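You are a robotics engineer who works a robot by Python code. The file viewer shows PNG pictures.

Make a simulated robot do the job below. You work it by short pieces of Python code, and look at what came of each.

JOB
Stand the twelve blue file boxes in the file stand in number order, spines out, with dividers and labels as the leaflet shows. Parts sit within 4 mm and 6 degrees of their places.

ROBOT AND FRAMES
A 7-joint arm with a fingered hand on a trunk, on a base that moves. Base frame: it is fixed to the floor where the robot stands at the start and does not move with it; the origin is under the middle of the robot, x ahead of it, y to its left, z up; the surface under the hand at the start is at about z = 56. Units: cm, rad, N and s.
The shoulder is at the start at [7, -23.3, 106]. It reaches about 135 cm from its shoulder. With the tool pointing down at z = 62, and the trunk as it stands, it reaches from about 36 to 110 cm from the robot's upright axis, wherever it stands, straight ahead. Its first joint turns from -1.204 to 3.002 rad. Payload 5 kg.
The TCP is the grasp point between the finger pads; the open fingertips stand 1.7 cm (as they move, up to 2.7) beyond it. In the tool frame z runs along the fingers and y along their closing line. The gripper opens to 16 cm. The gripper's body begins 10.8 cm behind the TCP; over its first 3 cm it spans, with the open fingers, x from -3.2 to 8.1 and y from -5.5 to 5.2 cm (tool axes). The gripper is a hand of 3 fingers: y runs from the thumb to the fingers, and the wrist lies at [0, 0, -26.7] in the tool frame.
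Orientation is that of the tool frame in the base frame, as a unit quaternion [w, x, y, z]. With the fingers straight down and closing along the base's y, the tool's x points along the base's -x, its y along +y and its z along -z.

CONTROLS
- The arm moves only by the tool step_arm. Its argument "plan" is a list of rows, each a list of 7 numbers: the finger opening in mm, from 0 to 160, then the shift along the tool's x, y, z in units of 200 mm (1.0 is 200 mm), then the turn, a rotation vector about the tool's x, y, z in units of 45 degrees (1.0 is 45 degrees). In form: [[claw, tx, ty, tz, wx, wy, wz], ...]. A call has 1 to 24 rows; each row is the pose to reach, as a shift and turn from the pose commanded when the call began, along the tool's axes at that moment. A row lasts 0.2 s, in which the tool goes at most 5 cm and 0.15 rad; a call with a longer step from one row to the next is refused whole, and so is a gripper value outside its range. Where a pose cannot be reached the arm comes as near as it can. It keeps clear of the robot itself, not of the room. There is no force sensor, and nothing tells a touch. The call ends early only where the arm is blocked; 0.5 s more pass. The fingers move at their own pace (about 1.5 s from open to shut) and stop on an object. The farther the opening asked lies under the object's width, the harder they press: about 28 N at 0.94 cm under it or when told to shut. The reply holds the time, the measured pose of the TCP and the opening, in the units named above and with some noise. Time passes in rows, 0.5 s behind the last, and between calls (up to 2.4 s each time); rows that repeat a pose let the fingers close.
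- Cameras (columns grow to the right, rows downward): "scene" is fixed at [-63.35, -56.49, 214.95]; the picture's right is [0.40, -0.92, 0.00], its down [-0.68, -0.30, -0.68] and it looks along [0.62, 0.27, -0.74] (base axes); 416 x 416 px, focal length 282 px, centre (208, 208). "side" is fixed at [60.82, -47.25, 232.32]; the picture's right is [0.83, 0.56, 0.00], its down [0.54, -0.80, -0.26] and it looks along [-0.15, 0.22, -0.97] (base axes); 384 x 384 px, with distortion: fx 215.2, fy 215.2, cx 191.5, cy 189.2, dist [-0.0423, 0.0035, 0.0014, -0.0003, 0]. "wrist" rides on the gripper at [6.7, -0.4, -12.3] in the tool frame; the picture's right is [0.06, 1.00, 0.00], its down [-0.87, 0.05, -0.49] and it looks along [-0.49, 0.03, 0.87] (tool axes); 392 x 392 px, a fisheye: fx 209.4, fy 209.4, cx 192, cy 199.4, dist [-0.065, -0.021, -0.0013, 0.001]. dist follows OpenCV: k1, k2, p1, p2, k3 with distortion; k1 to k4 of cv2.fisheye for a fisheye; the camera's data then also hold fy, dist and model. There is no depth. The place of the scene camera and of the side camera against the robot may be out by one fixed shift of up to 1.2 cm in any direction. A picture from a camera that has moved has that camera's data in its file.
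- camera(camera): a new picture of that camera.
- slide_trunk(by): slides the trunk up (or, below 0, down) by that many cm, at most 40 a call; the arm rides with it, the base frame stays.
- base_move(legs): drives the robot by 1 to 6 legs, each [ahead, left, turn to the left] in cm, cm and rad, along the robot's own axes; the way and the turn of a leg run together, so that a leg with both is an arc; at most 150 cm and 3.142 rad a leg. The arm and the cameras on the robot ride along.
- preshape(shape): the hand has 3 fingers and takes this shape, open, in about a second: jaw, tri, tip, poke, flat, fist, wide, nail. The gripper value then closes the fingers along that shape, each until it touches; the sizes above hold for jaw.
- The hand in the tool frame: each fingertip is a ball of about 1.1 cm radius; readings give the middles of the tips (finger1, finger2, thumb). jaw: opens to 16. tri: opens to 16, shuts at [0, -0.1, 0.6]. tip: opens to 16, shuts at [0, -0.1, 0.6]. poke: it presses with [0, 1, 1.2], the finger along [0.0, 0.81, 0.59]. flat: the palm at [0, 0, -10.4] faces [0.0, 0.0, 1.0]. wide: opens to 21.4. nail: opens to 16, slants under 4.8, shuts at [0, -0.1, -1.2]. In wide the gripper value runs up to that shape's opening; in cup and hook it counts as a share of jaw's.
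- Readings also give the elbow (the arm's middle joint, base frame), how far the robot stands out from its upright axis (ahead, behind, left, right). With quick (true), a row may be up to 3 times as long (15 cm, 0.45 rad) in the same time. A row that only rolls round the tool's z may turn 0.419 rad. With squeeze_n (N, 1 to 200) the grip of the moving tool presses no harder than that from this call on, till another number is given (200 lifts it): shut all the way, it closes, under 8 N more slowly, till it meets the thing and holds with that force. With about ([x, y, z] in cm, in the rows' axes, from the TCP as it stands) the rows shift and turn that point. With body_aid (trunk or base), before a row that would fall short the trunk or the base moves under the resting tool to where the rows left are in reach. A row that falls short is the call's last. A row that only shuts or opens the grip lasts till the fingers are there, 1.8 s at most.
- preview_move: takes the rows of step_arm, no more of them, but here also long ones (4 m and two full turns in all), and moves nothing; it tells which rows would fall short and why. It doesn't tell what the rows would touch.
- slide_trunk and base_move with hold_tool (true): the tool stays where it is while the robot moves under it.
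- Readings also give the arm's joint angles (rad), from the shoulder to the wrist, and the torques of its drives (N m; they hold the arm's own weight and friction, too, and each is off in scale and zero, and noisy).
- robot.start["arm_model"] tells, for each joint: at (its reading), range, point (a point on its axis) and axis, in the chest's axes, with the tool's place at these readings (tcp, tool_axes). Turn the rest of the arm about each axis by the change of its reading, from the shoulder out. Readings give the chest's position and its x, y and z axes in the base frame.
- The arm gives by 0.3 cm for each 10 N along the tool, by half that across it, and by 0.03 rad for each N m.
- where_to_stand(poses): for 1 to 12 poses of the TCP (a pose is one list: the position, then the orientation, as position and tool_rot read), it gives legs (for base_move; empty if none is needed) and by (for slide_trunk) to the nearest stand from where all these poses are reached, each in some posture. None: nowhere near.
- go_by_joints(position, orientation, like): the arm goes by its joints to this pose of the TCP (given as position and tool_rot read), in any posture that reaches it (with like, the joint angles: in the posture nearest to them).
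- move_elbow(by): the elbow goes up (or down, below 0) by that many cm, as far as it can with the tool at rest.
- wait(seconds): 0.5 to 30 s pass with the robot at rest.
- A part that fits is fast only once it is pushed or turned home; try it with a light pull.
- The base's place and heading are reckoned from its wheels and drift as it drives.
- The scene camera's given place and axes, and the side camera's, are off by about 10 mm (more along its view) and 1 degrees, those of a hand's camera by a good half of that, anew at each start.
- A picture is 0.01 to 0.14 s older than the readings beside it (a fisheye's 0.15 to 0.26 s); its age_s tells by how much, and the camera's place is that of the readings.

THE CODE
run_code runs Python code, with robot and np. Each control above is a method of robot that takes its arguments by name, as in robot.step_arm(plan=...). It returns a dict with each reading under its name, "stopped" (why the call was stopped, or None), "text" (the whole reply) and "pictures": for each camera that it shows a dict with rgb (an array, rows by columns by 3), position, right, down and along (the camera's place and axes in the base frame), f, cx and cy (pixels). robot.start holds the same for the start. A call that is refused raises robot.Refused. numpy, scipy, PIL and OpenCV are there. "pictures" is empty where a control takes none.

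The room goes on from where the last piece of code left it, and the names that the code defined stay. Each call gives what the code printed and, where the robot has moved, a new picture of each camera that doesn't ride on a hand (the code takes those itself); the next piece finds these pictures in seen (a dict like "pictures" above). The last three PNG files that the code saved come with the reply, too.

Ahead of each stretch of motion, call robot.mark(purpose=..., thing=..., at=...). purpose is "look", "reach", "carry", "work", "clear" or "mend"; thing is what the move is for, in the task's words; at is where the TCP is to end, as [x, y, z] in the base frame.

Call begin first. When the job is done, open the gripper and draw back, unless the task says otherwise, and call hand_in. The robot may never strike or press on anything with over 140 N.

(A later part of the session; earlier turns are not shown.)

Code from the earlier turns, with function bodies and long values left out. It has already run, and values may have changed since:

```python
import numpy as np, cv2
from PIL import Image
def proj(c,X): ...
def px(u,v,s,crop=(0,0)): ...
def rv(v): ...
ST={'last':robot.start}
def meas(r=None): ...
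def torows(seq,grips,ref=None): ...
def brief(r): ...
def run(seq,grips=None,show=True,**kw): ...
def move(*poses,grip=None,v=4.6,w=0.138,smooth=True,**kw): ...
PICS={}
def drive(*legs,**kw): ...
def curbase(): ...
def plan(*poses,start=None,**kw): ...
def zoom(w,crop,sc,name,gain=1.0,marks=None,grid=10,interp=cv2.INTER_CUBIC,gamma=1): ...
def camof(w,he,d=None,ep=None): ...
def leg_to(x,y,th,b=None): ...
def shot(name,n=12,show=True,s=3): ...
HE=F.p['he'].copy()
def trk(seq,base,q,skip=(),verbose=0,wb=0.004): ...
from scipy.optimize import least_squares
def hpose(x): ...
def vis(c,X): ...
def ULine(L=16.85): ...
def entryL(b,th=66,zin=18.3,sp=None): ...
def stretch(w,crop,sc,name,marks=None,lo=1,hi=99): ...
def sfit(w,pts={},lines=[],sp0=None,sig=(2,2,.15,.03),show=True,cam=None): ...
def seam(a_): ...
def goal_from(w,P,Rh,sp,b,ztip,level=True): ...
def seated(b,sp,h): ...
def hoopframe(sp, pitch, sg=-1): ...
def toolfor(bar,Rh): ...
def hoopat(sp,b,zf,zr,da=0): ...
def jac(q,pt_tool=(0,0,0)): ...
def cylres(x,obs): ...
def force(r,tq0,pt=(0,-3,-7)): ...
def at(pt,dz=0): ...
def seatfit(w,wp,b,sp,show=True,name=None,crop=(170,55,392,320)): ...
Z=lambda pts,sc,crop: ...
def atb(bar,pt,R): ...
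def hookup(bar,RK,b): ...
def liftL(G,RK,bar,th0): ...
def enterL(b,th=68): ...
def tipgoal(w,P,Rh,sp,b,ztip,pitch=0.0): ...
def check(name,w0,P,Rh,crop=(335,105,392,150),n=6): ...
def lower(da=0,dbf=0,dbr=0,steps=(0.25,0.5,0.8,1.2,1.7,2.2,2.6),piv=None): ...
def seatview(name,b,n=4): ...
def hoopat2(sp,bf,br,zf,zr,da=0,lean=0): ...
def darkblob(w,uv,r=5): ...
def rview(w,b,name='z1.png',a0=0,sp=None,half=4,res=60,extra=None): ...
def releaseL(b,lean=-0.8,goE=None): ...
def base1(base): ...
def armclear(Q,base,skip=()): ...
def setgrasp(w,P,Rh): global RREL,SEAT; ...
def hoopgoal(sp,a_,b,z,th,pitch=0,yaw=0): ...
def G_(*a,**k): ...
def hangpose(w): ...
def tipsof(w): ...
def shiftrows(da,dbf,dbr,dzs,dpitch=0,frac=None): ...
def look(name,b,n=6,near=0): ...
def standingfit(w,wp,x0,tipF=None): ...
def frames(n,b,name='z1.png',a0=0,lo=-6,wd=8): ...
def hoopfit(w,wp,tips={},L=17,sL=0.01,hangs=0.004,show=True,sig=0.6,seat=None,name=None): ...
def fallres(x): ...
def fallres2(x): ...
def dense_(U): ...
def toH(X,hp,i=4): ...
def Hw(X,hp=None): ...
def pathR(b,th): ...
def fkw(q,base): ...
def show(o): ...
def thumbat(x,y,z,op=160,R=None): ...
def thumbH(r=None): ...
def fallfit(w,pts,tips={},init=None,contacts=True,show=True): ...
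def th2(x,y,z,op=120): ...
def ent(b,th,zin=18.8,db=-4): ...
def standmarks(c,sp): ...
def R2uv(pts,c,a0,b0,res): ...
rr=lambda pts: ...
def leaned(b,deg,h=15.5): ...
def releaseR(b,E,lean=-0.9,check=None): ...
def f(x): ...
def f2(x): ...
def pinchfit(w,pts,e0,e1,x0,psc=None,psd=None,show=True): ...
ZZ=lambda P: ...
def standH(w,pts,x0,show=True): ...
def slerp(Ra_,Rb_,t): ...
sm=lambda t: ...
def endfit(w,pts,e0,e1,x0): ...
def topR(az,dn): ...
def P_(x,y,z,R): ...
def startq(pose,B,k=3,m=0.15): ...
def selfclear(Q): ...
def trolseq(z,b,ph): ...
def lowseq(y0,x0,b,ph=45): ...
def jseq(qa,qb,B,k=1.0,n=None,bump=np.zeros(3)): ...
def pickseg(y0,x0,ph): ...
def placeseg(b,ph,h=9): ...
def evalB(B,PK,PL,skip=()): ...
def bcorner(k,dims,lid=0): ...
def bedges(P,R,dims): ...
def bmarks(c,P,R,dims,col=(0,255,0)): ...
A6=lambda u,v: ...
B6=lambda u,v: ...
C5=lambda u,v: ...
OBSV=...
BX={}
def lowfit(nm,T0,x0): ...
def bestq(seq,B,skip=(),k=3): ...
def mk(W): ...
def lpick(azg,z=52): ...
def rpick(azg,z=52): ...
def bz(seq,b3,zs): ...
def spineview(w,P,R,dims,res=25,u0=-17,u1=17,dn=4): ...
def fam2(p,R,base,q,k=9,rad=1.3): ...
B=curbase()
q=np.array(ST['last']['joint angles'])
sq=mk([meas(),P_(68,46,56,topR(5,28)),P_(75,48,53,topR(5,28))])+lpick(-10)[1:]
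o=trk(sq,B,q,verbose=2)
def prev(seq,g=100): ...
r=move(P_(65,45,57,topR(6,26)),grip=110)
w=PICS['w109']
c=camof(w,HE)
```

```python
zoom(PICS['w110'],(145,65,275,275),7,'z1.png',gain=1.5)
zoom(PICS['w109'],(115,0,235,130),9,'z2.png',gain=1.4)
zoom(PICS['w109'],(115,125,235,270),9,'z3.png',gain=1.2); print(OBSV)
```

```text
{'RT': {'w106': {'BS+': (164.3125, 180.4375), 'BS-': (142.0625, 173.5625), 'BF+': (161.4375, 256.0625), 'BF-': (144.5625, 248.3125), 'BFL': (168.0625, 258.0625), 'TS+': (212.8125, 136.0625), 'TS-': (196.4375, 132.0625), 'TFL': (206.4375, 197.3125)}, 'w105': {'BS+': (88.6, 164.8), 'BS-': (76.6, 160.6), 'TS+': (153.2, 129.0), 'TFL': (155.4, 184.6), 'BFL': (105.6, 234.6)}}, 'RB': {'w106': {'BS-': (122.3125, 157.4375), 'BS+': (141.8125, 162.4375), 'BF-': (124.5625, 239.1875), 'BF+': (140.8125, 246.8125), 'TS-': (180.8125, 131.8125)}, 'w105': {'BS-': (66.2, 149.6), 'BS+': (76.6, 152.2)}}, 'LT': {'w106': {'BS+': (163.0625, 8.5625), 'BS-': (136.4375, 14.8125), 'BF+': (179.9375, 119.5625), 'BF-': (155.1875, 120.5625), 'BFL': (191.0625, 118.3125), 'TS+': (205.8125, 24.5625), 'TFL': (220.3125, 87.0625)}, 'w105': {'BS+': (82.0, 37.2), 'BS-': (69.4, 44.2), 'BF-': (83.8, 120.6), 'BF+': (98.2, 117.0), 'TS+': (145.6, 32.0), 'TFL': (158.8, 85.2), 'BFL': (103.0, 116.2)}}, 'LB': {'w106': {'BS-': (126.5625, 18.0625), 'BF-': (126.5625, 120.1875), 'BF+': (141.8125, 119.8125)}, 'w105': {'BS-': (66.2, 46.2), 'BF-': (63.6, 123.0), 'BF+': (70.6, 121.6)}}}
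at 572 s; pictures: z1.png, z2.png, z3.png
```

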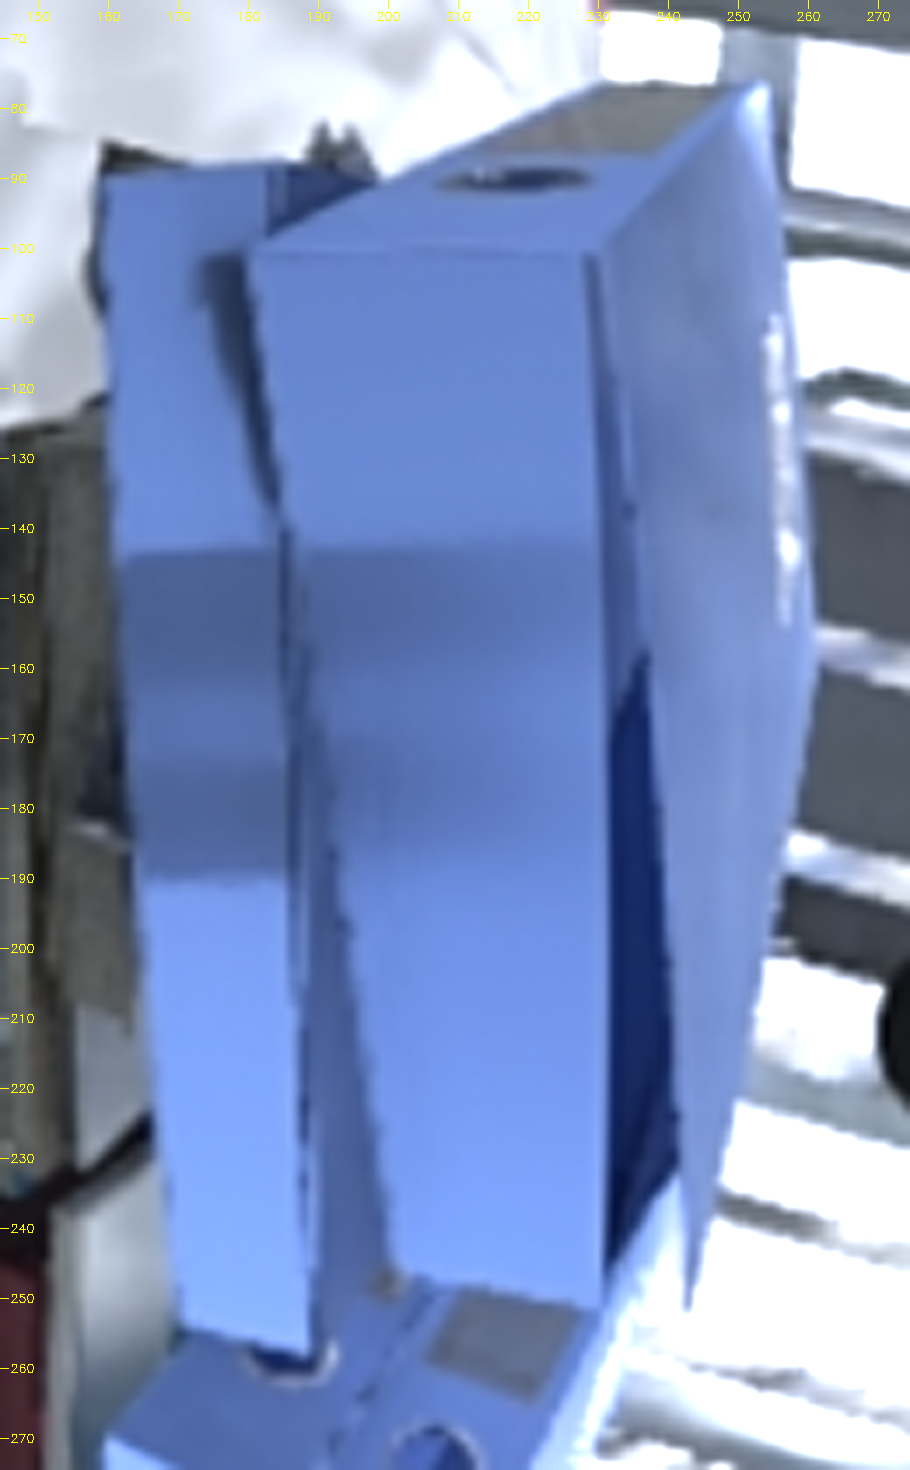

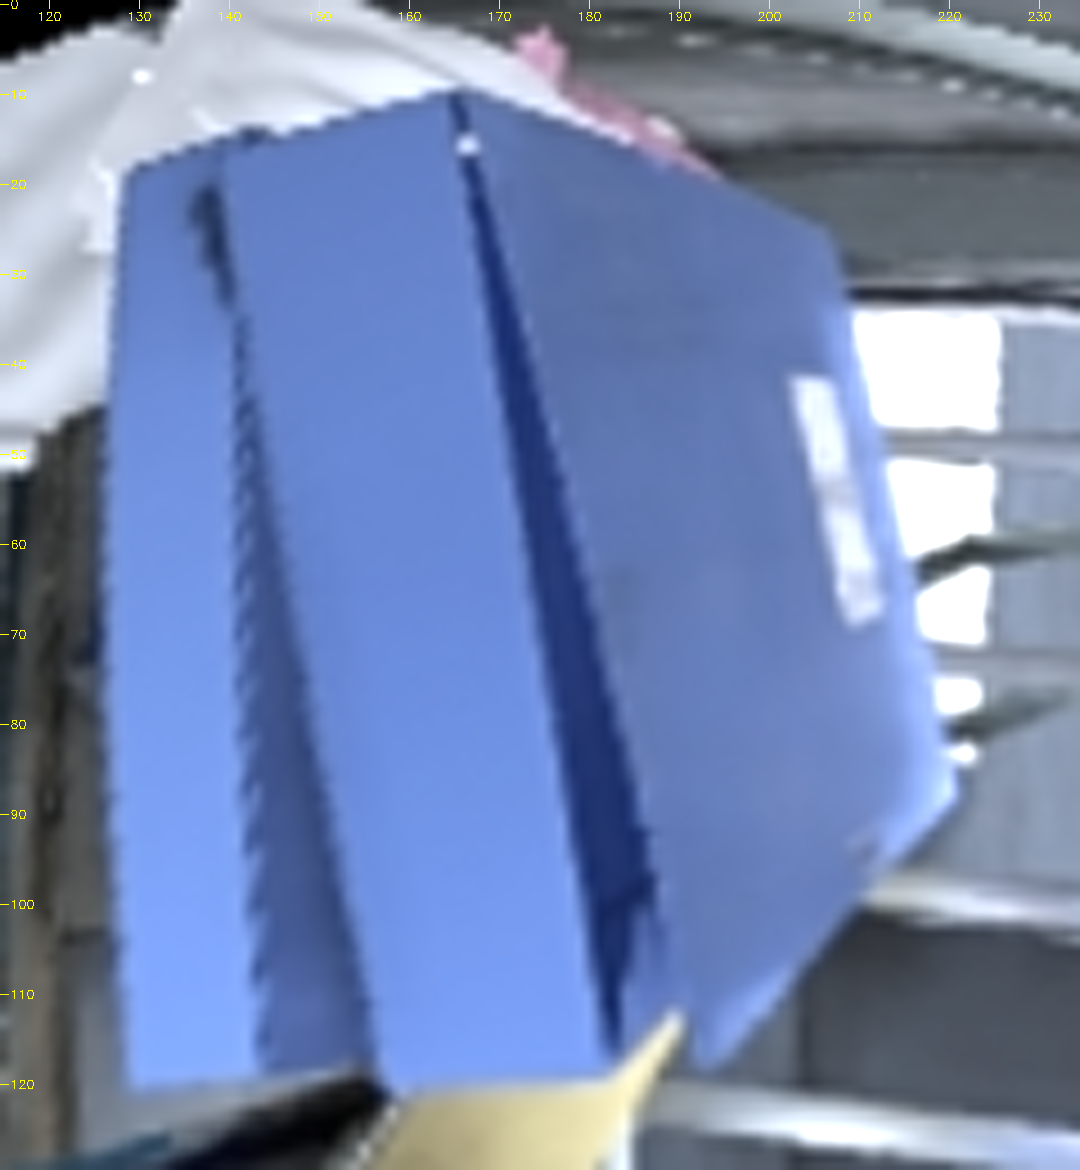

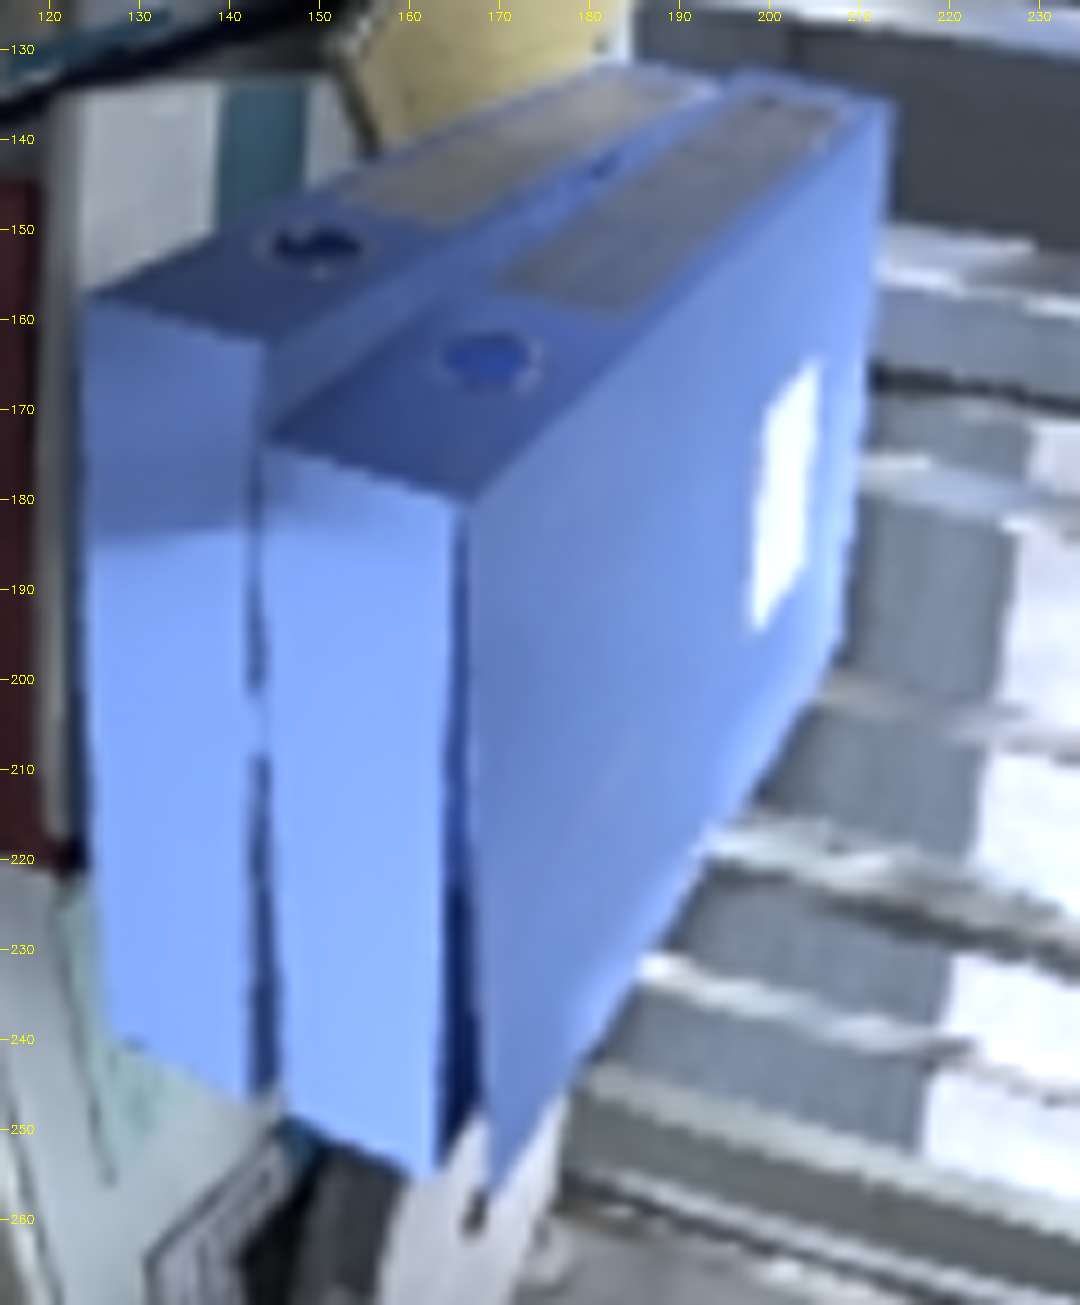

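```python
BX0=dict(BX); OBSV0=OBSV
a=lambda u,v:px(u,v,7,(145,65)); b=lambda u,v:px(u,v,9,(115,0)); c_=lambda u,v:px(u,v,9,(115,125))
OBSV={'LT':{'w110':{'BS-':a(246,250),'BS+':a(598,254),'BF-':a(397,1275),'BF+':a(602,1311),'BFL':a(690,1314),'TS+':a(768,82),'TS-':a(604,82),'TFL':a(817,645)},
            'w109':{'BS+':b(460,88),'BF-':b(383,1092),'BFL':b(703,1074),'TS+':b(828,228),'TFL':b(962,790)}},
      'LB':{'w110':{'BS-':a(104,177),'BS+':a(280,161),'BF-':a(178,1328),'BF+':a(312,1352)},'w109':{'BS-':b(122,175),'BS+':b(255,128),'BF-':b(130,1090),'BF+':b(262,1075)}},
      'RT':{'w109':{'BS-':c_(268,440),'BS+':c_(468,506),'BF-':c_(285,1115),'BF+':c_(436,1184),'BFL':c_(490,1205),'TS+':c_(893,105),'TS-':c_(737,68),'TFL':c_(843,650)}},
      'RB':{'w109':{'BS-':c_(82,296),'BS+':c_(268,345),'BF-':c_(108,1033),'BF+':c_(256,1102),'TS-':c_(605,62)},'w110':{'BS-':a(103,1437)}}}
for k,T in (('LT',5.5),('LB',3.5),('RT',5.5),('RB',5.5)): lowfit(k,T,BX0[k][0])
for k in BX: print(k,(BX[k][0]-BX0[k][0]).round(1))
```

```text
LT [93.  45.5 52.6] rot [-6.   4.9 18.4] dims [32.75 23.52  5.36] lid 1.9 rms 1.3 [[73.6, 51.2, 50.6], [81.1, 29.0, 52.6], [104.9, 62.0, 52.6]]
LB [91.7 41.9 49.2] rot [-6.4  1.8  2.7] dims [32.   23.61  3.32] lid 1.0 rms 1.0 [[75.1, 52.7, 46.8], [76.3, 29.2, 49.4], [107.2, 54.5, 49.0]]
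RT [97.4  8.8 52.1] rot [5.9 0.9 9.5] dims [32.12 23.87  5.44] lid 1.8 rms 1.1 [[79.5, 18.2, 50.7], [83.4, -5.2, 48.3], [111.3, 22.9, 55.9]]
RB [96.2 10.1 46.8] rot [5.  1.5 3.9] dims [31.92 23.5   5.39] lid 1.0 rms 0.8 [[79.4, 20.9, 45.5], [81.0, -2.5, 43.5], [111.4, 22.6, 50.1]]
RT [-0.2  1.2  0.2]
RB [-0.7  1.5  0.6]
LT [-0.4  1.1  0.3]
LB [-0.4  0.5 -0.3]
at 572 s; pictures: none, as the robot has not moved
```

```python
def tiltto(n):
    n=np.array(n,float)/np.linalg.norm(n); ax=np.cross([0,0,1],n); s_=np.linalg.norm(ax); return rv(ax/(s_+1e-12)*np.arcsin(s_))
def bpt(bx,u,d,n):   # u above the bottom, d in from the spine, n above the lid (closed)
    P,R,D=bx; return P+R@np.array([-D[0]/2+u,D[1]/2-d,D[2]/2+n])
def inbox(bx,X):
    P,R,D=bx; l=(np.array(X)-P)@R; return np.stack([l[...,0]+D[0]/2,D[1]/2-l[...,1],l[...,2]-D[2]/2],-1).round(1)
def yawof(bx): return np.degrees(np.arctan2(bx[1][1,0],bx[1][0,0]))
def fpose(F,R,op): return (np.array(F,float)-R@np.array([0,op/20+1.2,0.62]),R)
def thumb(pose,op): return pose[0]+pose[1]@np.array([0,-op/20-1.2,0.55])
bx=BX['LT']; T_=tiltto(bx[1][:,2]); OP=85
R0=T_@topR(-10,36); F0=bpt(bx,4.0,5.0,0.9); p0=fpose(F0,R0,OP)
print(F0,p0[0],'thumb',thumb(p0,OP),inbox(bx,thumb(p0,OP)),inbox(BX['LB'],thumb(p0,OP)))
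nL=bx[1][:,2]
def onpl(xy,X0,n): return np.array([xy[0],xy[1],X0[2]-(n[0]*(xy[0]-X0[0])+n[1]*(xy[1]-X0[1]))/n[2]])
F1=onpl((68,40.5),F0,nL); R1=T_@topR(11,30); p1=fpose(F1,R1,OP); print(F1,p1[0],thumb(p1,OP))
hov=fpose(F0+1.2*nL,R0,OP)
sq=mk([meas(),hov,p0,p1]); print(show(trk(sq,curbase(),ST['last']['joint angles'],verbose=1)))
w=PICS['w110']; c=camof(w,HE)
zoom(w,(60,60,300,300),5,'z1.png',marks=bmarks(c,*BX['LT'])+[(proj(c,[F0,thumb(p0,OP),F1]),(255,0,0))]);
```

```text
[79.39 48.49 56.8 ] [75.48 48.67 52.96] thumb [72.45 48.61 48.4 ] [-1.7  1.9 -7.9] [-2.9  4.1 -2.2]
[68.  40.5 58.5] [64.51 39.38 54.42] [61.97 38.39 49.67]
0 [65. 45. 57.] [ 0.55 -0.15  0.39  1.53  0.79 -0.6  -0.6 ] m 0.25 E [-2. 24. 54.] 6.2 green
1 [71. 47. 57.] [ 0.76 -0.09  0.38  1.21  1.02 -0.54 -0.63] m 0.31 E [ 6. 29. 62.] 5.7 green
2 [76. 49. 53.] [ 0.95 -0.01  0.41  0.79  1.11 -0.44 -0.5 ] m 0.35 E [14. 32. 71.] 7.2 green
3 [70. 44. 53.] [ 0.71 -0.07  0.39  1.26  1.04 -0.63 -0.7 ] m 0.33 E [ 6. 27. 60.] 7.4 green
4 [65. 39. 54.] [ 0.52 -0.11  0.41  1.61  0.88 -0.82 -0.82] m 0.29 E [-1. 21. 53.] 9.8 green
{'ok': True, 'q': array([ 0.52, -0.11,  0.41,  1.61,  0.88, -0.82, -0.82]), 'm': 0.25, 'cl': (5.7, 'green', 1)}
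at 572 s; pictures: z1.png
```

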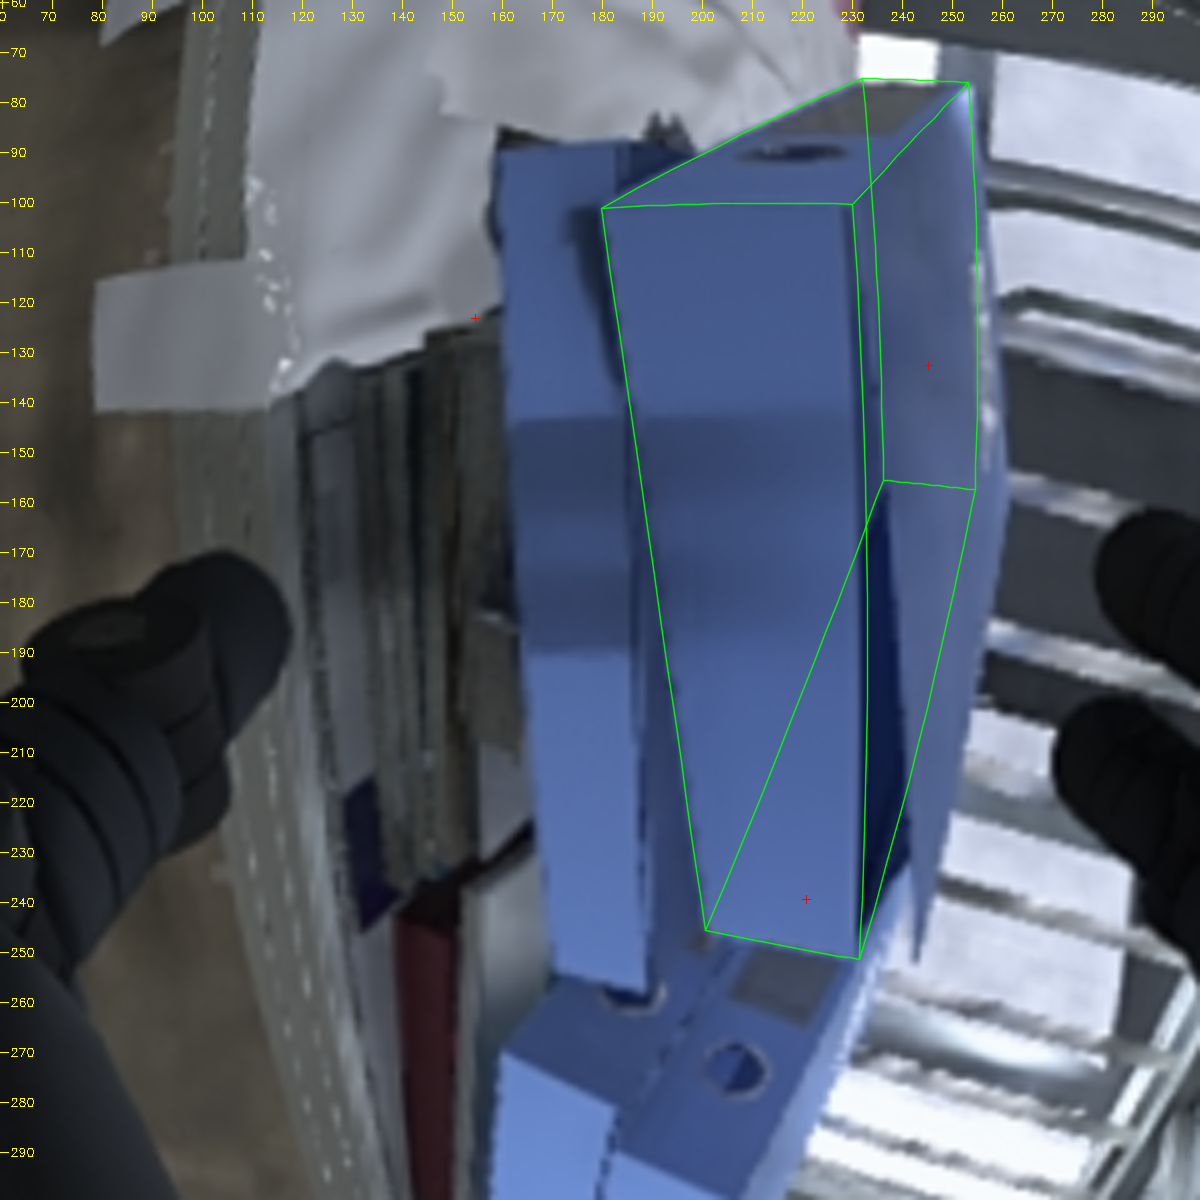

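```python
r=move(fpose(F0+1.2*nL+[-3,-0.5,1.3],R0,OP),hov,grip=OP); tq0=np.array(r['joint torques']); print(r['fingertips'])
def tipsw(r=None):
    r=r or ST['last']; p,R=meas(r); return p+np.array(r['fingertips'])@R.T
print(inbox(bx,tipsw()))
w=shot('w111',show=False); c=camof(w,HE)
zoom(w,(60,0,340,300),4,'z1.png',marks=bmarks(c,*BX['LT']),gain=1.3)
Image.fromarray(spineview(w,*BX['LT'],res=35)).save('z2.png')
```

```text
t 573.2 stop None pos [75.73, 48.66, 54.05] open 8.39 q [0.953, -0.042, 0.464, 0.86, 1.126, -0.41, -0.571] elbow [12.77, 32.51, 70.23] base [-38.26, 2.42, 0.922] chest [-37.49, 2.41, 99.97]
  err [ 0.17 -0.15 -0.1 ] [-0.02 -0.16  0.07]
[[1.48, 5.4, 0.65], [-1.51, 5.17, 0.72], [0.08, -5.36, 0.51]]
[[ 4.8  3.9  1.9]
 [ 3.3  6.5  1.7]
 [-1.5  2.1 -6.7]]
at 573 s; pictures: scene, side, z1.png, z2.png
```

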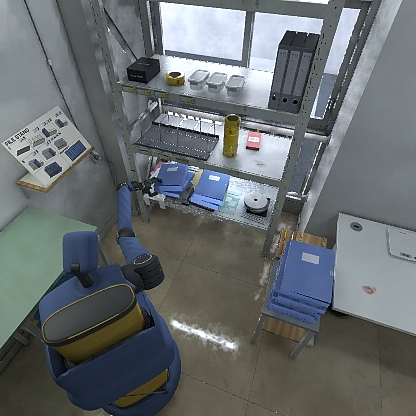

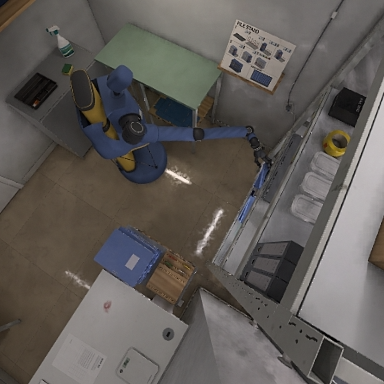

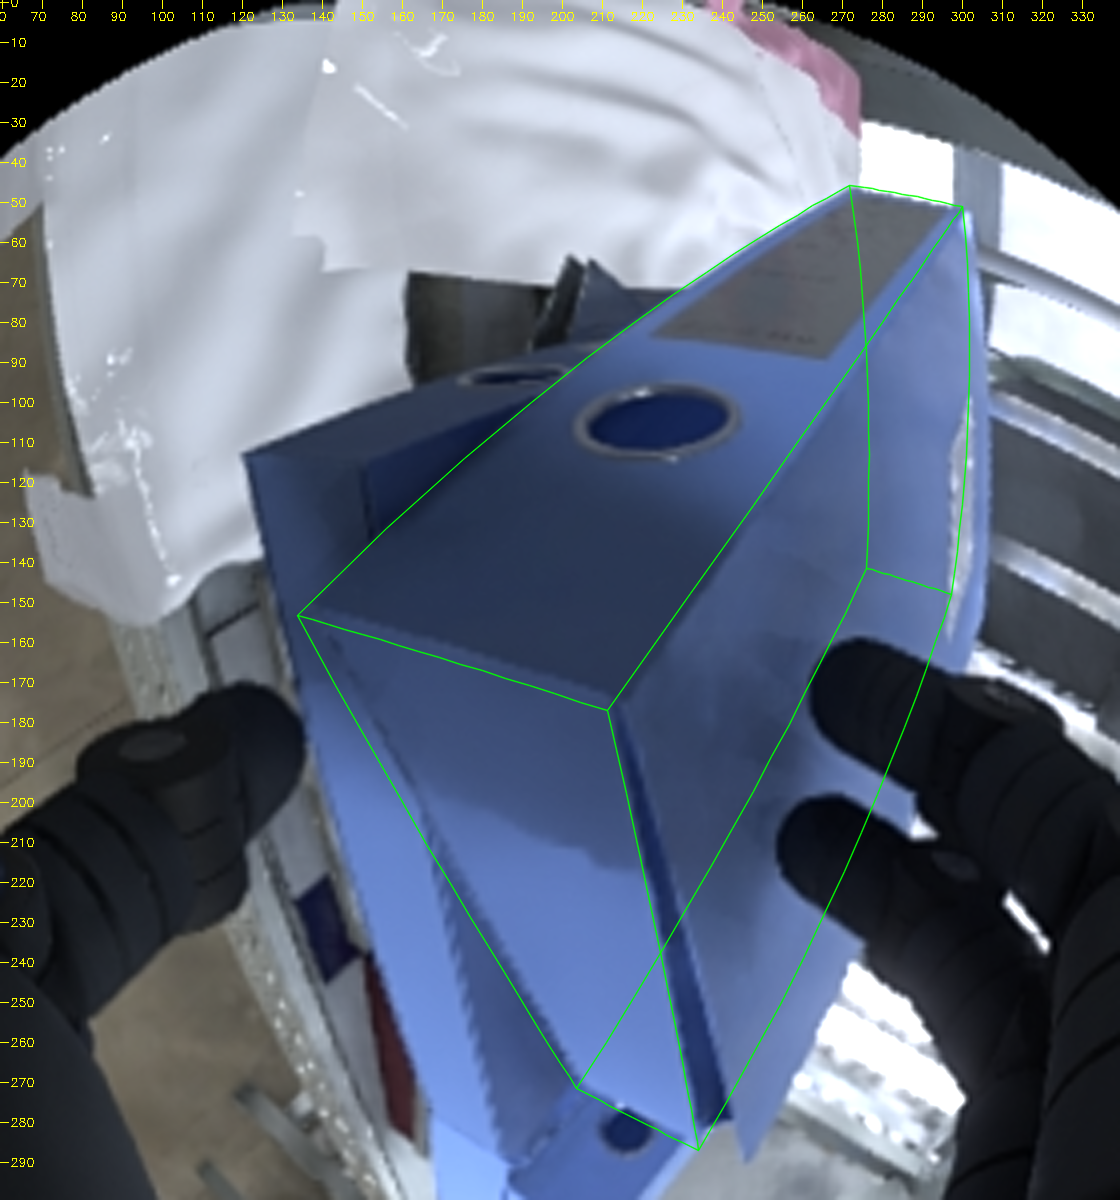

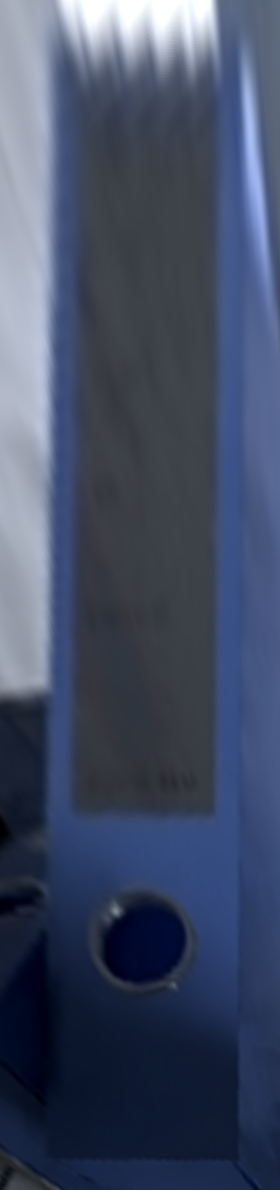

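```python
robot.mark(purpose='work',thing='file box on top of the left pile (pull its corner out)',at=[64.5,39.4,54.4])
r=move(fpose(F0+0.1*nL,R0,OP),v=0.6); print(r['fingertips'],force(r,tq0,(0,5.4,0.6))); print(inbox(bx,tipsw()))
w=shot('w112',show=False); c=camof(w,HE)
zoom(w,(60,0,340,300),4,'z1.png',marks=bmarks(c,*BX['LT']),gain=1.3);
```

```text
t 574.1 stop None pos [75.7, 48.56, 53.16] open 8.58 q [0.944, -0.042, 0.466, 0.853, 1.11, -0.401, -0.555] elbow [12.72, 32.48, 69.92] base [-38.25, 2.42, 0.922] chest [-37.53, 2.39, 99.98]
  err [ 0.21 -0.12  0.1 ] [-0.12 -0.45  0.05]
[[1.5, 5.4, 0.67], [-1.49, 5.44, 0.56], [0.08, -5.36, 0.51]] (array([ 0.4, -1.3, -3. ]), array([-4.1,  0.8,  0.7, -0.8,  0.3, -0.7, -0.1]))
[[ 4.9  3.9  1.1]
 [ 3.4  6.5  1.2]
 [-1.4  2.1 -7.6]]
at 574 s; pictures: scene, side, z1.png
```

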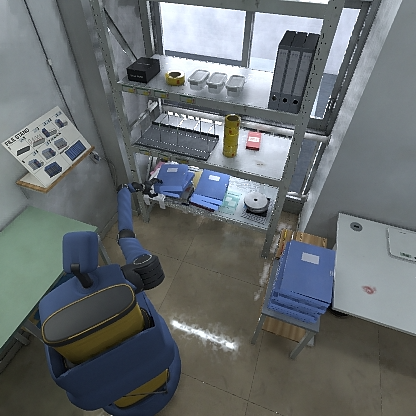

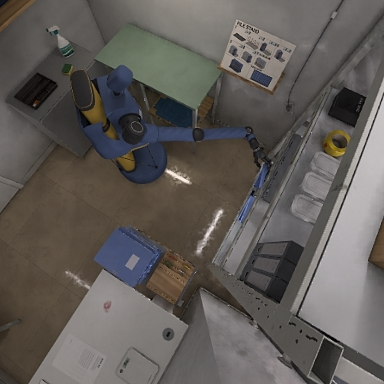

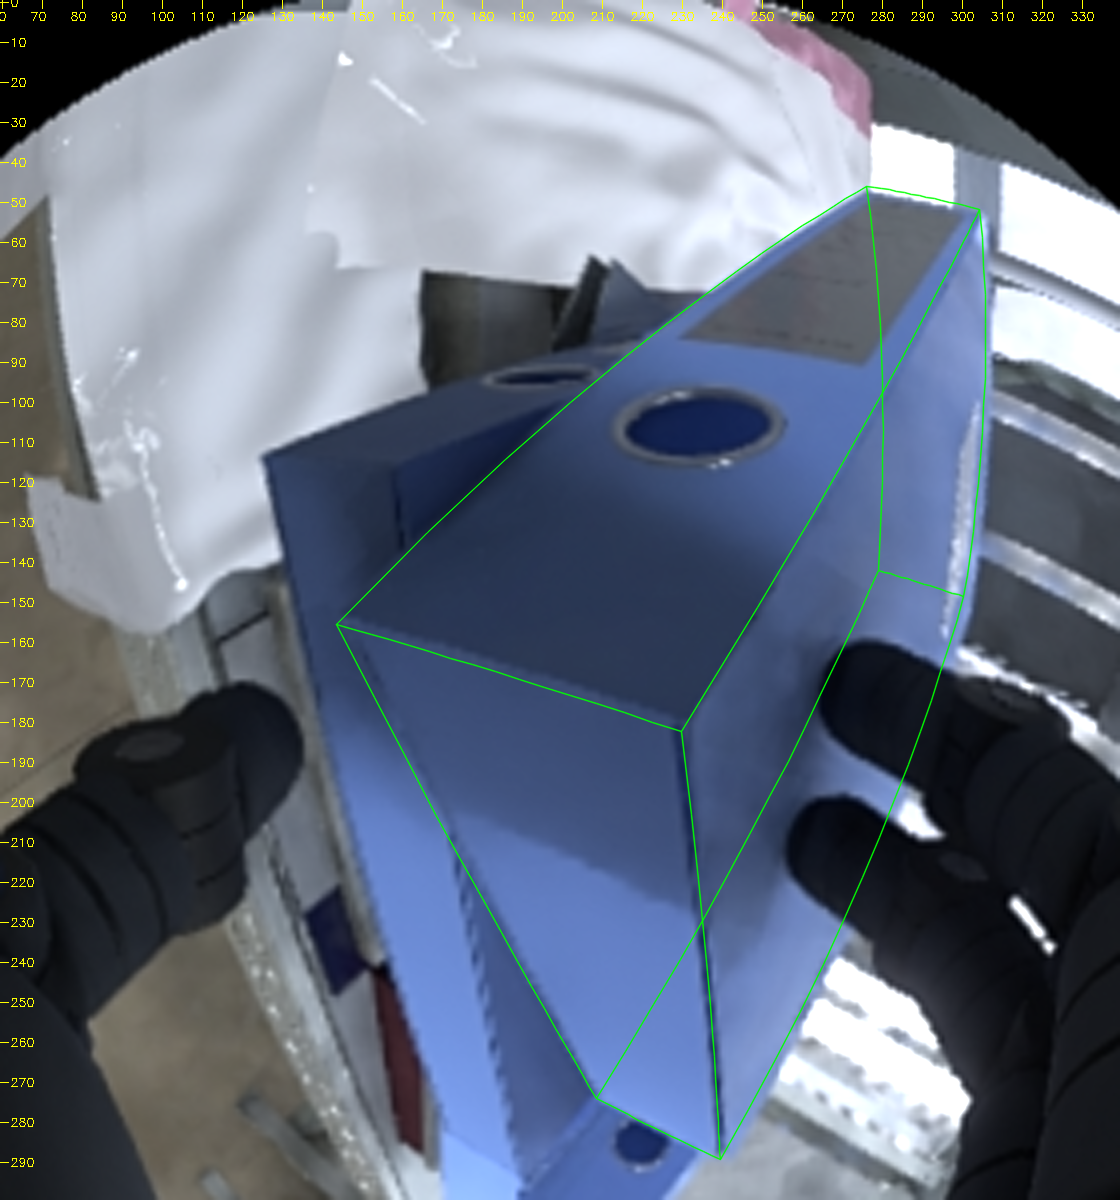

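```python
def dragp(t,dz=-0.35): return fpose(F0*(1-t)+F1*t+dz*nL,slerp(R0,R1,t),OP)
sq=[dragp(0),dragp(0.03)]+[dragp(t) for t in (0.1,0.2,0.3,0.4,0.47,0.5)]
r=run(sq); print(r['fingertips'])
def moved(bx,Fa,Fb,dpsi):
    n=bx[1][:,2]; Q=rv(n*np.radians(dpsi)); return (Fb+Q@(bx[0]-Fa),Q@bx[1],bx[2])
pred=moved(bx,F0,(F0+F1)/2,10.5)
w=shot('w113',show=False); c=camof(w,HE)
zoom(w,(60,0,340,300),4,'z1.png',marks=bmarks(c,*pred)+bmarks(c,*BX['LB'],col=(255,255,0)),gain=1.3);
```

```text
t 576.2 stop None pos [70.14, 43.89, 53.53] open 8.31 q [0.705, -0.108, 0.44, 1.316, 1.014, -0.6, -0.766] elbow [4.56, 27.76, 59.35] base [-38.26, 2.42, 0.922] chest [-37.7, 2.55, 99.95]
  err [ 0.23 -0.08  0.19] [-0.09 -0.28  0.18]
[[1.45, 5.12, 0.58], [-1.49, 5.21, 0.61], [0.08, -5.36, 0.51]]
at 577 s; pictures: scene, side, z1.png
```

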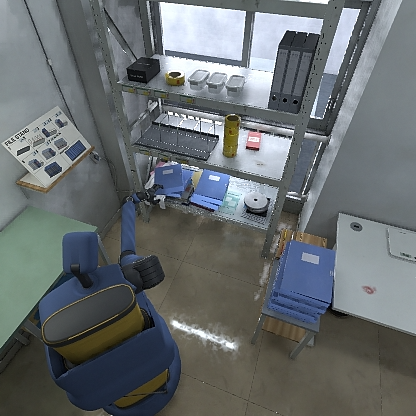

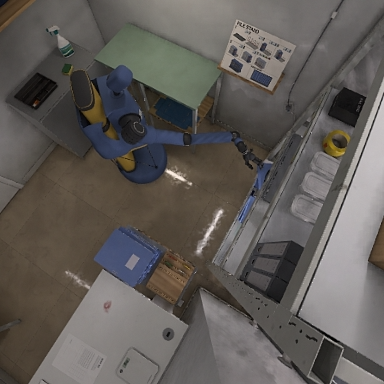

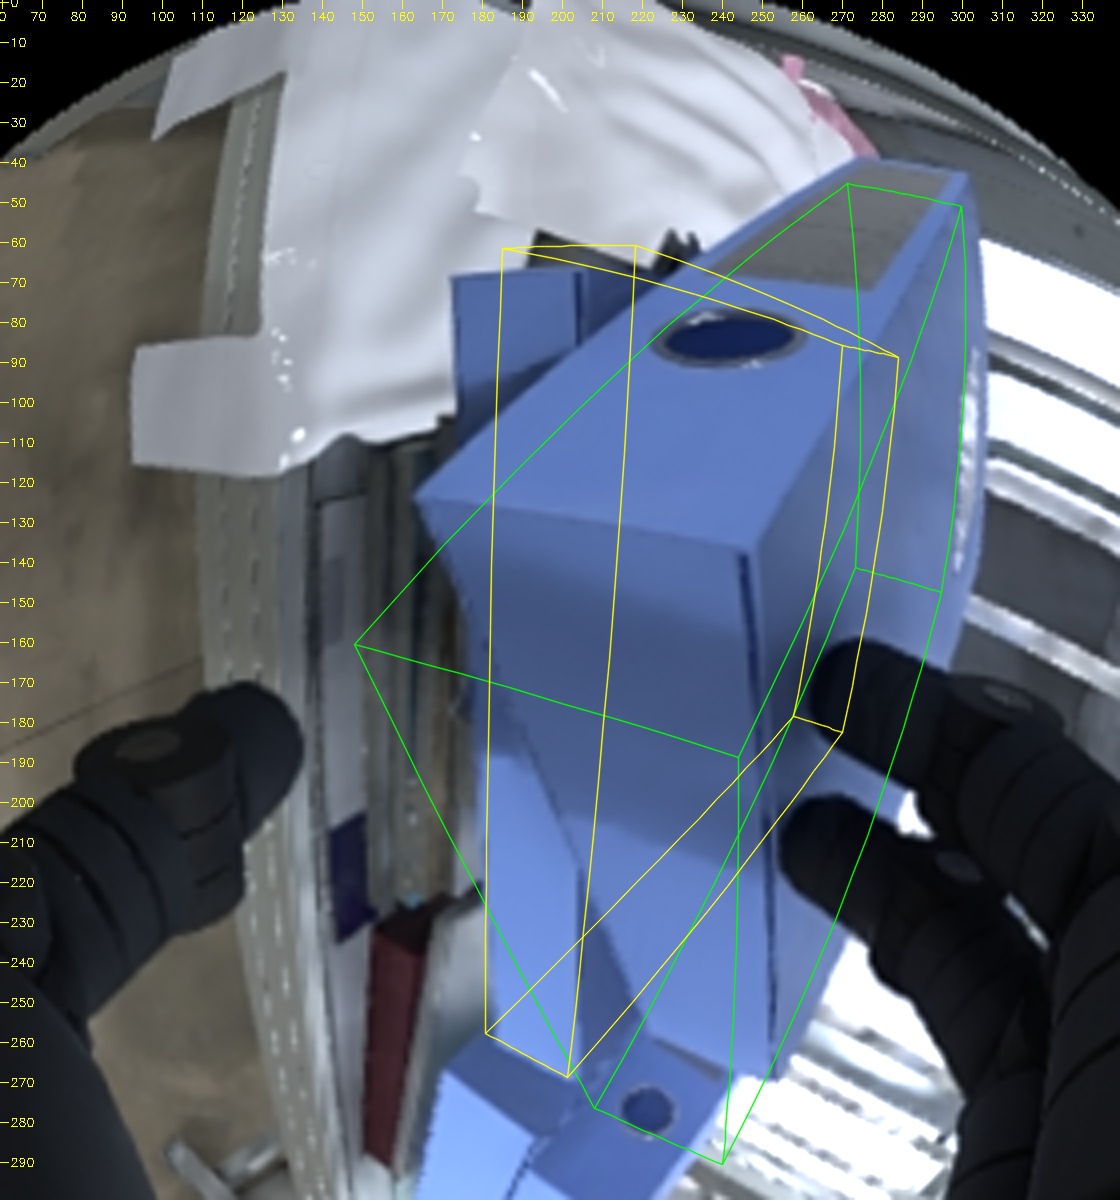

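```python
def boxfit(obs,bx0,T=None,sp=3,sr=(.05,.05,.3),sz=None,sig=.7,lid0=1,quiet=False):
    # obs: [(w,{corner:uv})]; corner keys as in bcorner, 'H' finger hole, or a box-frame point given as tuple
    P0,R0_,D0=bx0; D=np.array([32,24,T or D0[2]]); cs=[(camof(w,HE) if 'tp' in w else w,d) for w,d in obs]
    def pt(k,lid):
        if isinstance(k,tuple): return np.array(k,float)
        return bcorner(k,D,lid)
    def f(x):
        R=rv(x[3:6])@R0_; P=P0+x[:3]; out=[x[:3]/[sp,sp,sz or sp],x[3:6]/sr,[(x[6]-lid0)/1.]]
        for c,d in cs: out+=[(proj(c,P+R@pt(k,x[6]))[0]-uv)/sig for k,uv in d.items()]
        return np.concatenate(out)
    o=least_squares(f,np.r_[np.zeros(6),lid0]); x=o.x; bx=(P0+x[:3],rv(x[3:6])@R0_,D)
    if not quiet: print('c',bx[0].round(1),'yaw %.1f'%yawof(bx),'n',bx[1][:,2].round(3),'lid %.1f'%x[6],'rms px %.1f'%(sig*np.sqrt((o.fun[7:]**2).mean())),'BS-',(bx[0]+bx[1]@bcorner('BS-',D)).round(1))
    return bx
a=lambda u,v:px(u,v,4,(60,0))
w=PICS['w113']
b111=boxfit([(PICS['w111'],{'BS-':a(301,603),'BS+':a(619,697),'TS-':a(846,190),'TS+':a(968,211),'BF-':a(583,1085),'BF+':a(695,1140)})],BX['LT'],5.5)
b113=boxfit([(w,{'BS-':a(414,493),'BS+':a(758,546),'TS-':a(861,155),'TS+':a(966,174),'BF-':a(648,1033),'BF+':a(776,1078)})],pred,5.5)
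lb111=boxfit([(PICS['w111'],{'BS-':a(245,455),'BS+':a(368,460),'BF-':a(433,1122),'BF+':a(507,1162)})],BX['LB'],3.5)
lb113=boxfit([(w,{'BS-':a(451,276),'BS+':a(586,267),'BF-':a(494,1033),'BF+':a(580,1076)})],BX['LB'],3.5)
print(inbox(b113,tipsw()))
np.set_printoptions(precision=3,suppress=True); print(b111[1][:,2],b113[1][:,2]); np.set_printoptions(precision=2,suppress=True)
```

```text
c [93.  45.2 52.6] yaw 18.2 n [0.06 0.11 0.99] lid 1.0 rms px 0.8 BS- [73.9 51.3 50.4]
c [89.5 46.3 53.1] yaw 31.0 n [0.01 0.14 0.99] lid 1.0 rms px 0.7 BS- [69.6 47.8 50.4]
c [92.2 41.3 48.3] yaw 1.8 n [0.07 0.13 0.99] lid 1.0 rms px 0.4 BS- [75.6 52.5 46.2]
c [91.8 42.1 48.7] yaw 6.6 n [0.03 0.14 0.99] lid 1.0 rms px 0.2 BS- [74.4 51.8 46. ]
[[ 1.9  4.6  0.9]
 [ 0.4  7.1  0.9]
 [-4.1  2.4 -7.5]]
[0.062 0.11  0.992] [0.01  0.139 0.99 ]
at 577 s; pictures: none, as the robot has not moved
```

```python
def gpose(bx,u,d,az,dn=0,n=0):
    R=tiltto(bx[1][:,2])@topR(az,dn); return (bpt(bx,u,d,-bx[2][2]/2+n)-0.55*R[:,2],R)
def replane(bx,n,pivot):
    Q=tiltto(n)@tiltto(bx[1][:,2]).T; pivot=np.array(pivot,float); return (pivot+Q@(bx[0]-pivot),Q@bx[1],bx[2])
nL=np.array([0.045,0.125,0.99]); nL/=np.linalg.norm(nL)
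bx=replane(b113,nL,[75,45,50.8]); print(bx[0])
g1=gpose(bx,2.3,3.6,6); print(g1[0],inbox(lb113,thumb(g1,60)),inbox(lb113,thumb(g1,85)))
Fm=bpt(bx,2.0,4.5,1.7); mid=fpose(Fm,tiltto(nL)@topR(3,17),OP); print(mid[0],inbox(bx,thumb(mid,OP)),inbox(lb113,thumb(mid,OP)))
sq=plan(mid,g1,v=2.5); o=trk(sq,curbase(),ST['last']['joint angles']); print(show(o),len(sq))
for p_ in sq: print(inbox(bx,p_[0]+p_[1]@[0,5.45,.6]),inbox(bx,thumb(p_,OP)))
```

```text
[89.62 46.19 52.66]
[73.02 46.26 53.4 ] [-1.9  6.2 -1.2] [-1.9  6.2 -2.4]
[71.57 45.21 53.02] [-0.9  3.  -8.7] [-5.1  6.9 -2.9]
{'ok': True, 'q': array([ 0.5 , -0.01,  0.33,  1.23,  0.54, -0.09, -0.34]), 'm': 0.3, 'cl': (6.4, 'green', 0)} 6
[1.3 5.3 1.1] [-3.5  2.4 -8.3]
[1.7 4.8 1.4] [-2.   2.7 -8.6]
[2.  4.4 1.8] [-0.6  3.  -8.7]
[2.2 4.  2.2] [ 0.9  3.3 -8.6]
[2.3 3.7 2.5] [ 1.8  3.5 -8.4]
[2.3 3.6 2.7] [ 2.3  3.6 -8.2]
at 577 s; pictures: none, as the robot has not moved
```

```python
robot.mark(purpose='reach',thing='corner of the file box on the left pile',at=[float(x) for x in g1[0]])
r=run(sq+[g1],[85,85,85,82,78,74,40],squeeze_n=15); print(r['fingertips']); print(inbox(bx,tipsw()))
w=shot('w114',show=False); c=camof(w,HE)
zoom(w,(40,0,340,330),4,'z1.png',marks=bmarks(c,*bx)+bmarks(c,*lb113,col=(255,255,0)),gain=1.3);
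```

```text
t 579.6 stop None pos [73.35, 46.27, 53.44] open 5.22 q [0.499, -0.028, 0.349, 1.258, 0.531, -0.089, -0.36] elbow [2.44, 18.02, 52.23] base [-38.25, 2.42, 0.922] chest [-37.66, 2.49, 100.02]
  err [0.33 0.01 0.04] [-0.   -0.16 -0.07]
[[1.52, 3.73, 0.63], [-1.45, 3.77, 0.62], [0.01, -3.42, 0.4]]
[[ 3.3  2.4  1. ]
 [ 2.   5.1  1.1]
 [ 2.5  3.7 -6.1]]
at 580 s; pictures: scene, side, z1.png
```

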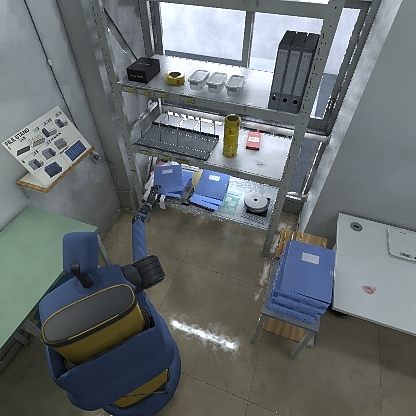

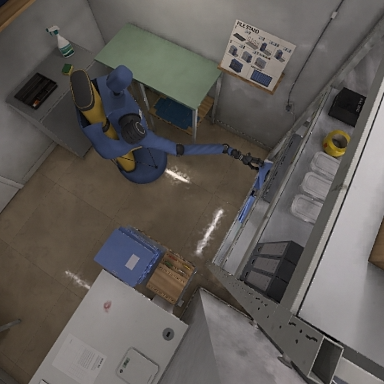

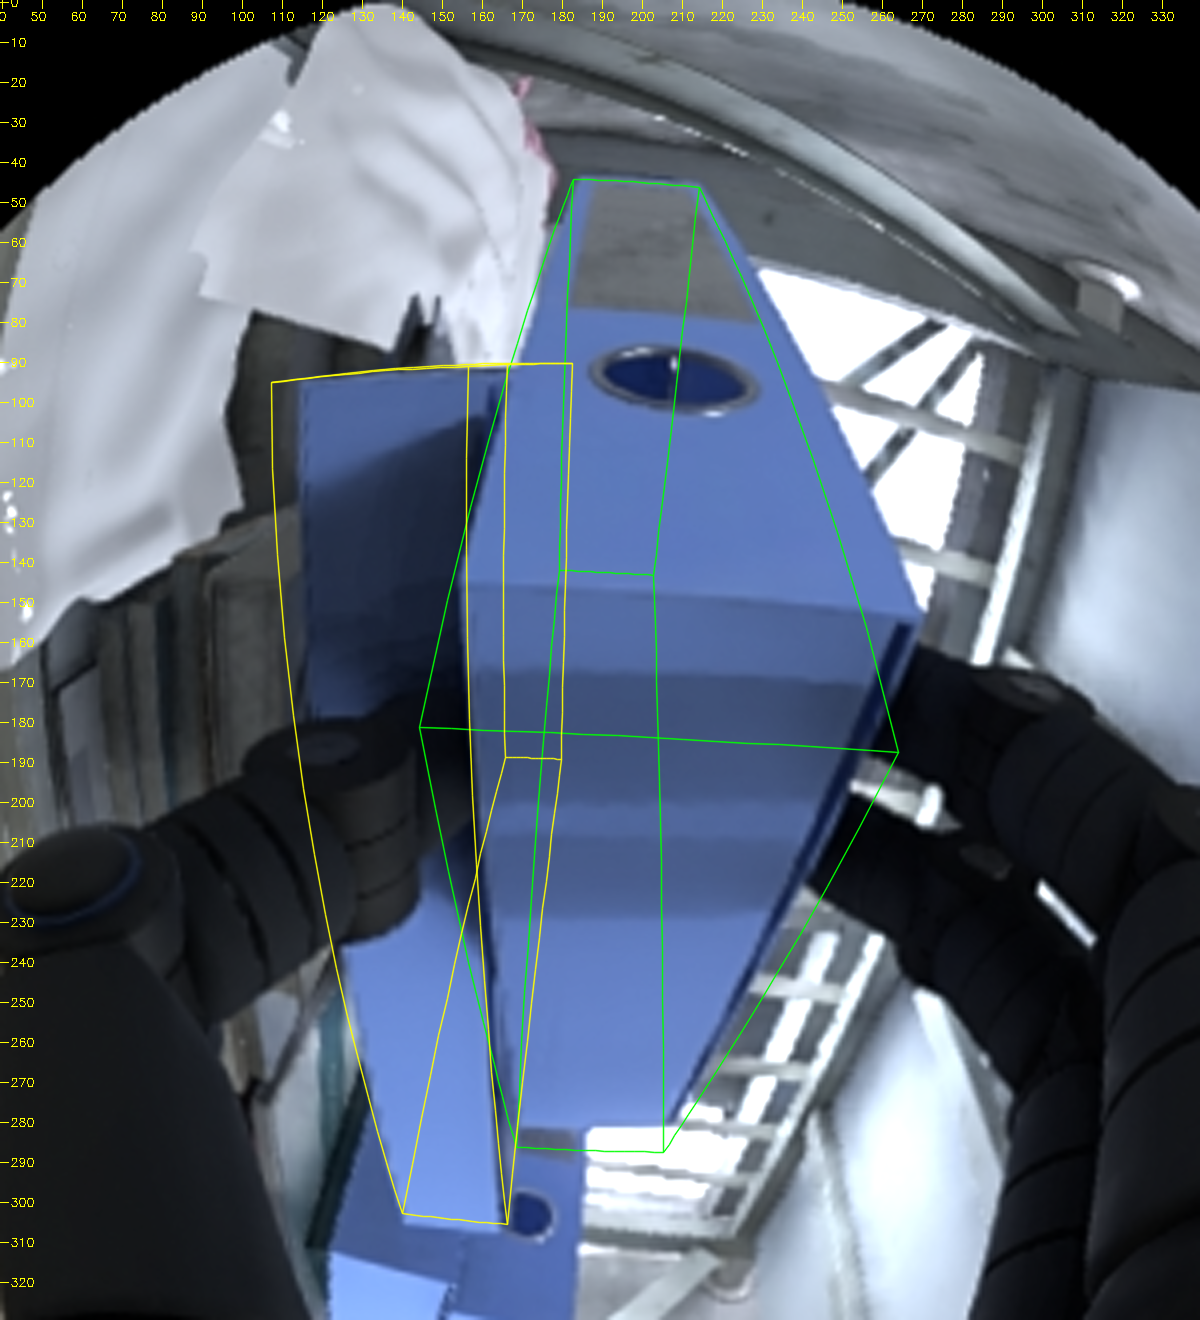

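```python
a=lambda u,v:px(u,v,4,(40,0)); w=PICS['w114']
b114=boxfit([(w,{'BS-':a(460,578),'BS+':a(924,612),'TS-':a(577,178),'TS+':a(700,181),'BF-':a(515,1128),'BF+':a(672,1126)})],bx,5.5)
lb114=boxfit([(w,{'BS-':a(298,378),'BS+':a(500,366),'BF-':a(403,1224),'BF+':a(503,1232)})],lb113,3.5)
print(inbox(b114,tipsw())); print(inbox(lb114,tipsw()))
```

```text
c [90.2 47.2 52.6] yaw 29.1 n [0.06 0.12 0.99] lid 1.0 rms px 0.6 BS- [70.3 49.5 50.7]
c [91.7 41.7 48.6] yaw 5.3 n [0.05 0.12 0.99] lid 1.0 rms px 0.5 BS- [74.5 51.9 46.5]
[[ 2.   3.3  0.7]
 [ 0.8  6.   0.8]
 [ 1.2  4.7 -6.4]]
[[-1.5  4.7  6.4]
 [-1.5  7.7  6.4]
 [-1.7  6.3 -0.8]]
at 580 s; pictures: none, as the robot has not moved
```

```python
nL=np.array([0.055,0.12,0.99]); nL/=np.linalg.norm(nL)
p0,R0=ST['cmd']; G0=p0+0.55*R0[:,2]; Q=rv(nL*np.radians(17)); G1=onpl((65.0,36.3),G0,nL)+[0,0,0.15]; R1=Q@R0
g2=(G1-0.55*R1[:,2],R1); pred=moved(b114,G0,G1,17); print(pred[0],yawof(pred),[(pred[0]+pred[1]@bcorner(k,pred[2])).round(1) for k in ('BS-','BF-','TS-','TF-')])
robot.mark(purpose='work',thing='file box on top of the left pile (pull it out)',at=[float(x) for x in g2[0]])
r=move(g2,v=2.2,w=.06); print(r['fingertips'])
w=shot('w115',show=False); c=camof(w,HE)
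zoom(w,(40,0,340,330),4,'z1.png',marks=bmarks(c,*pred)+bmarks(c,*lb114,col=(255,255,0)),gain=1.3);
```

```text
[80.68 41.95 53.94] 46.23347858548824 [array([60.8, 38.4, 52.7]), array([78.2, 21.9, 53.7]), array([82.8, 61.3, 48.7]), array([100.2,  44.8,  49.7])]
t 581.5 stop None pos [64.62, 36.06, 55.23] open 5.15 q [0.169, 0.042, 0.403, 1.717, 0.14, -0.398, -0.168] elbow [-4.46, 1.84, 45.59] base [-38.26, 2.42, 0.922] chest [-37.51, 2.3, 99.99]
  err [ 0.13 -0.03 -0.03] [0.05 0.03 0.  ]
[[1.52, 3.73, 0.63], [-1.45, 3.77, 0.62], [0.01, -3.42, 0.4]]
at 581 s; pictures: scene, side, z1.png
```

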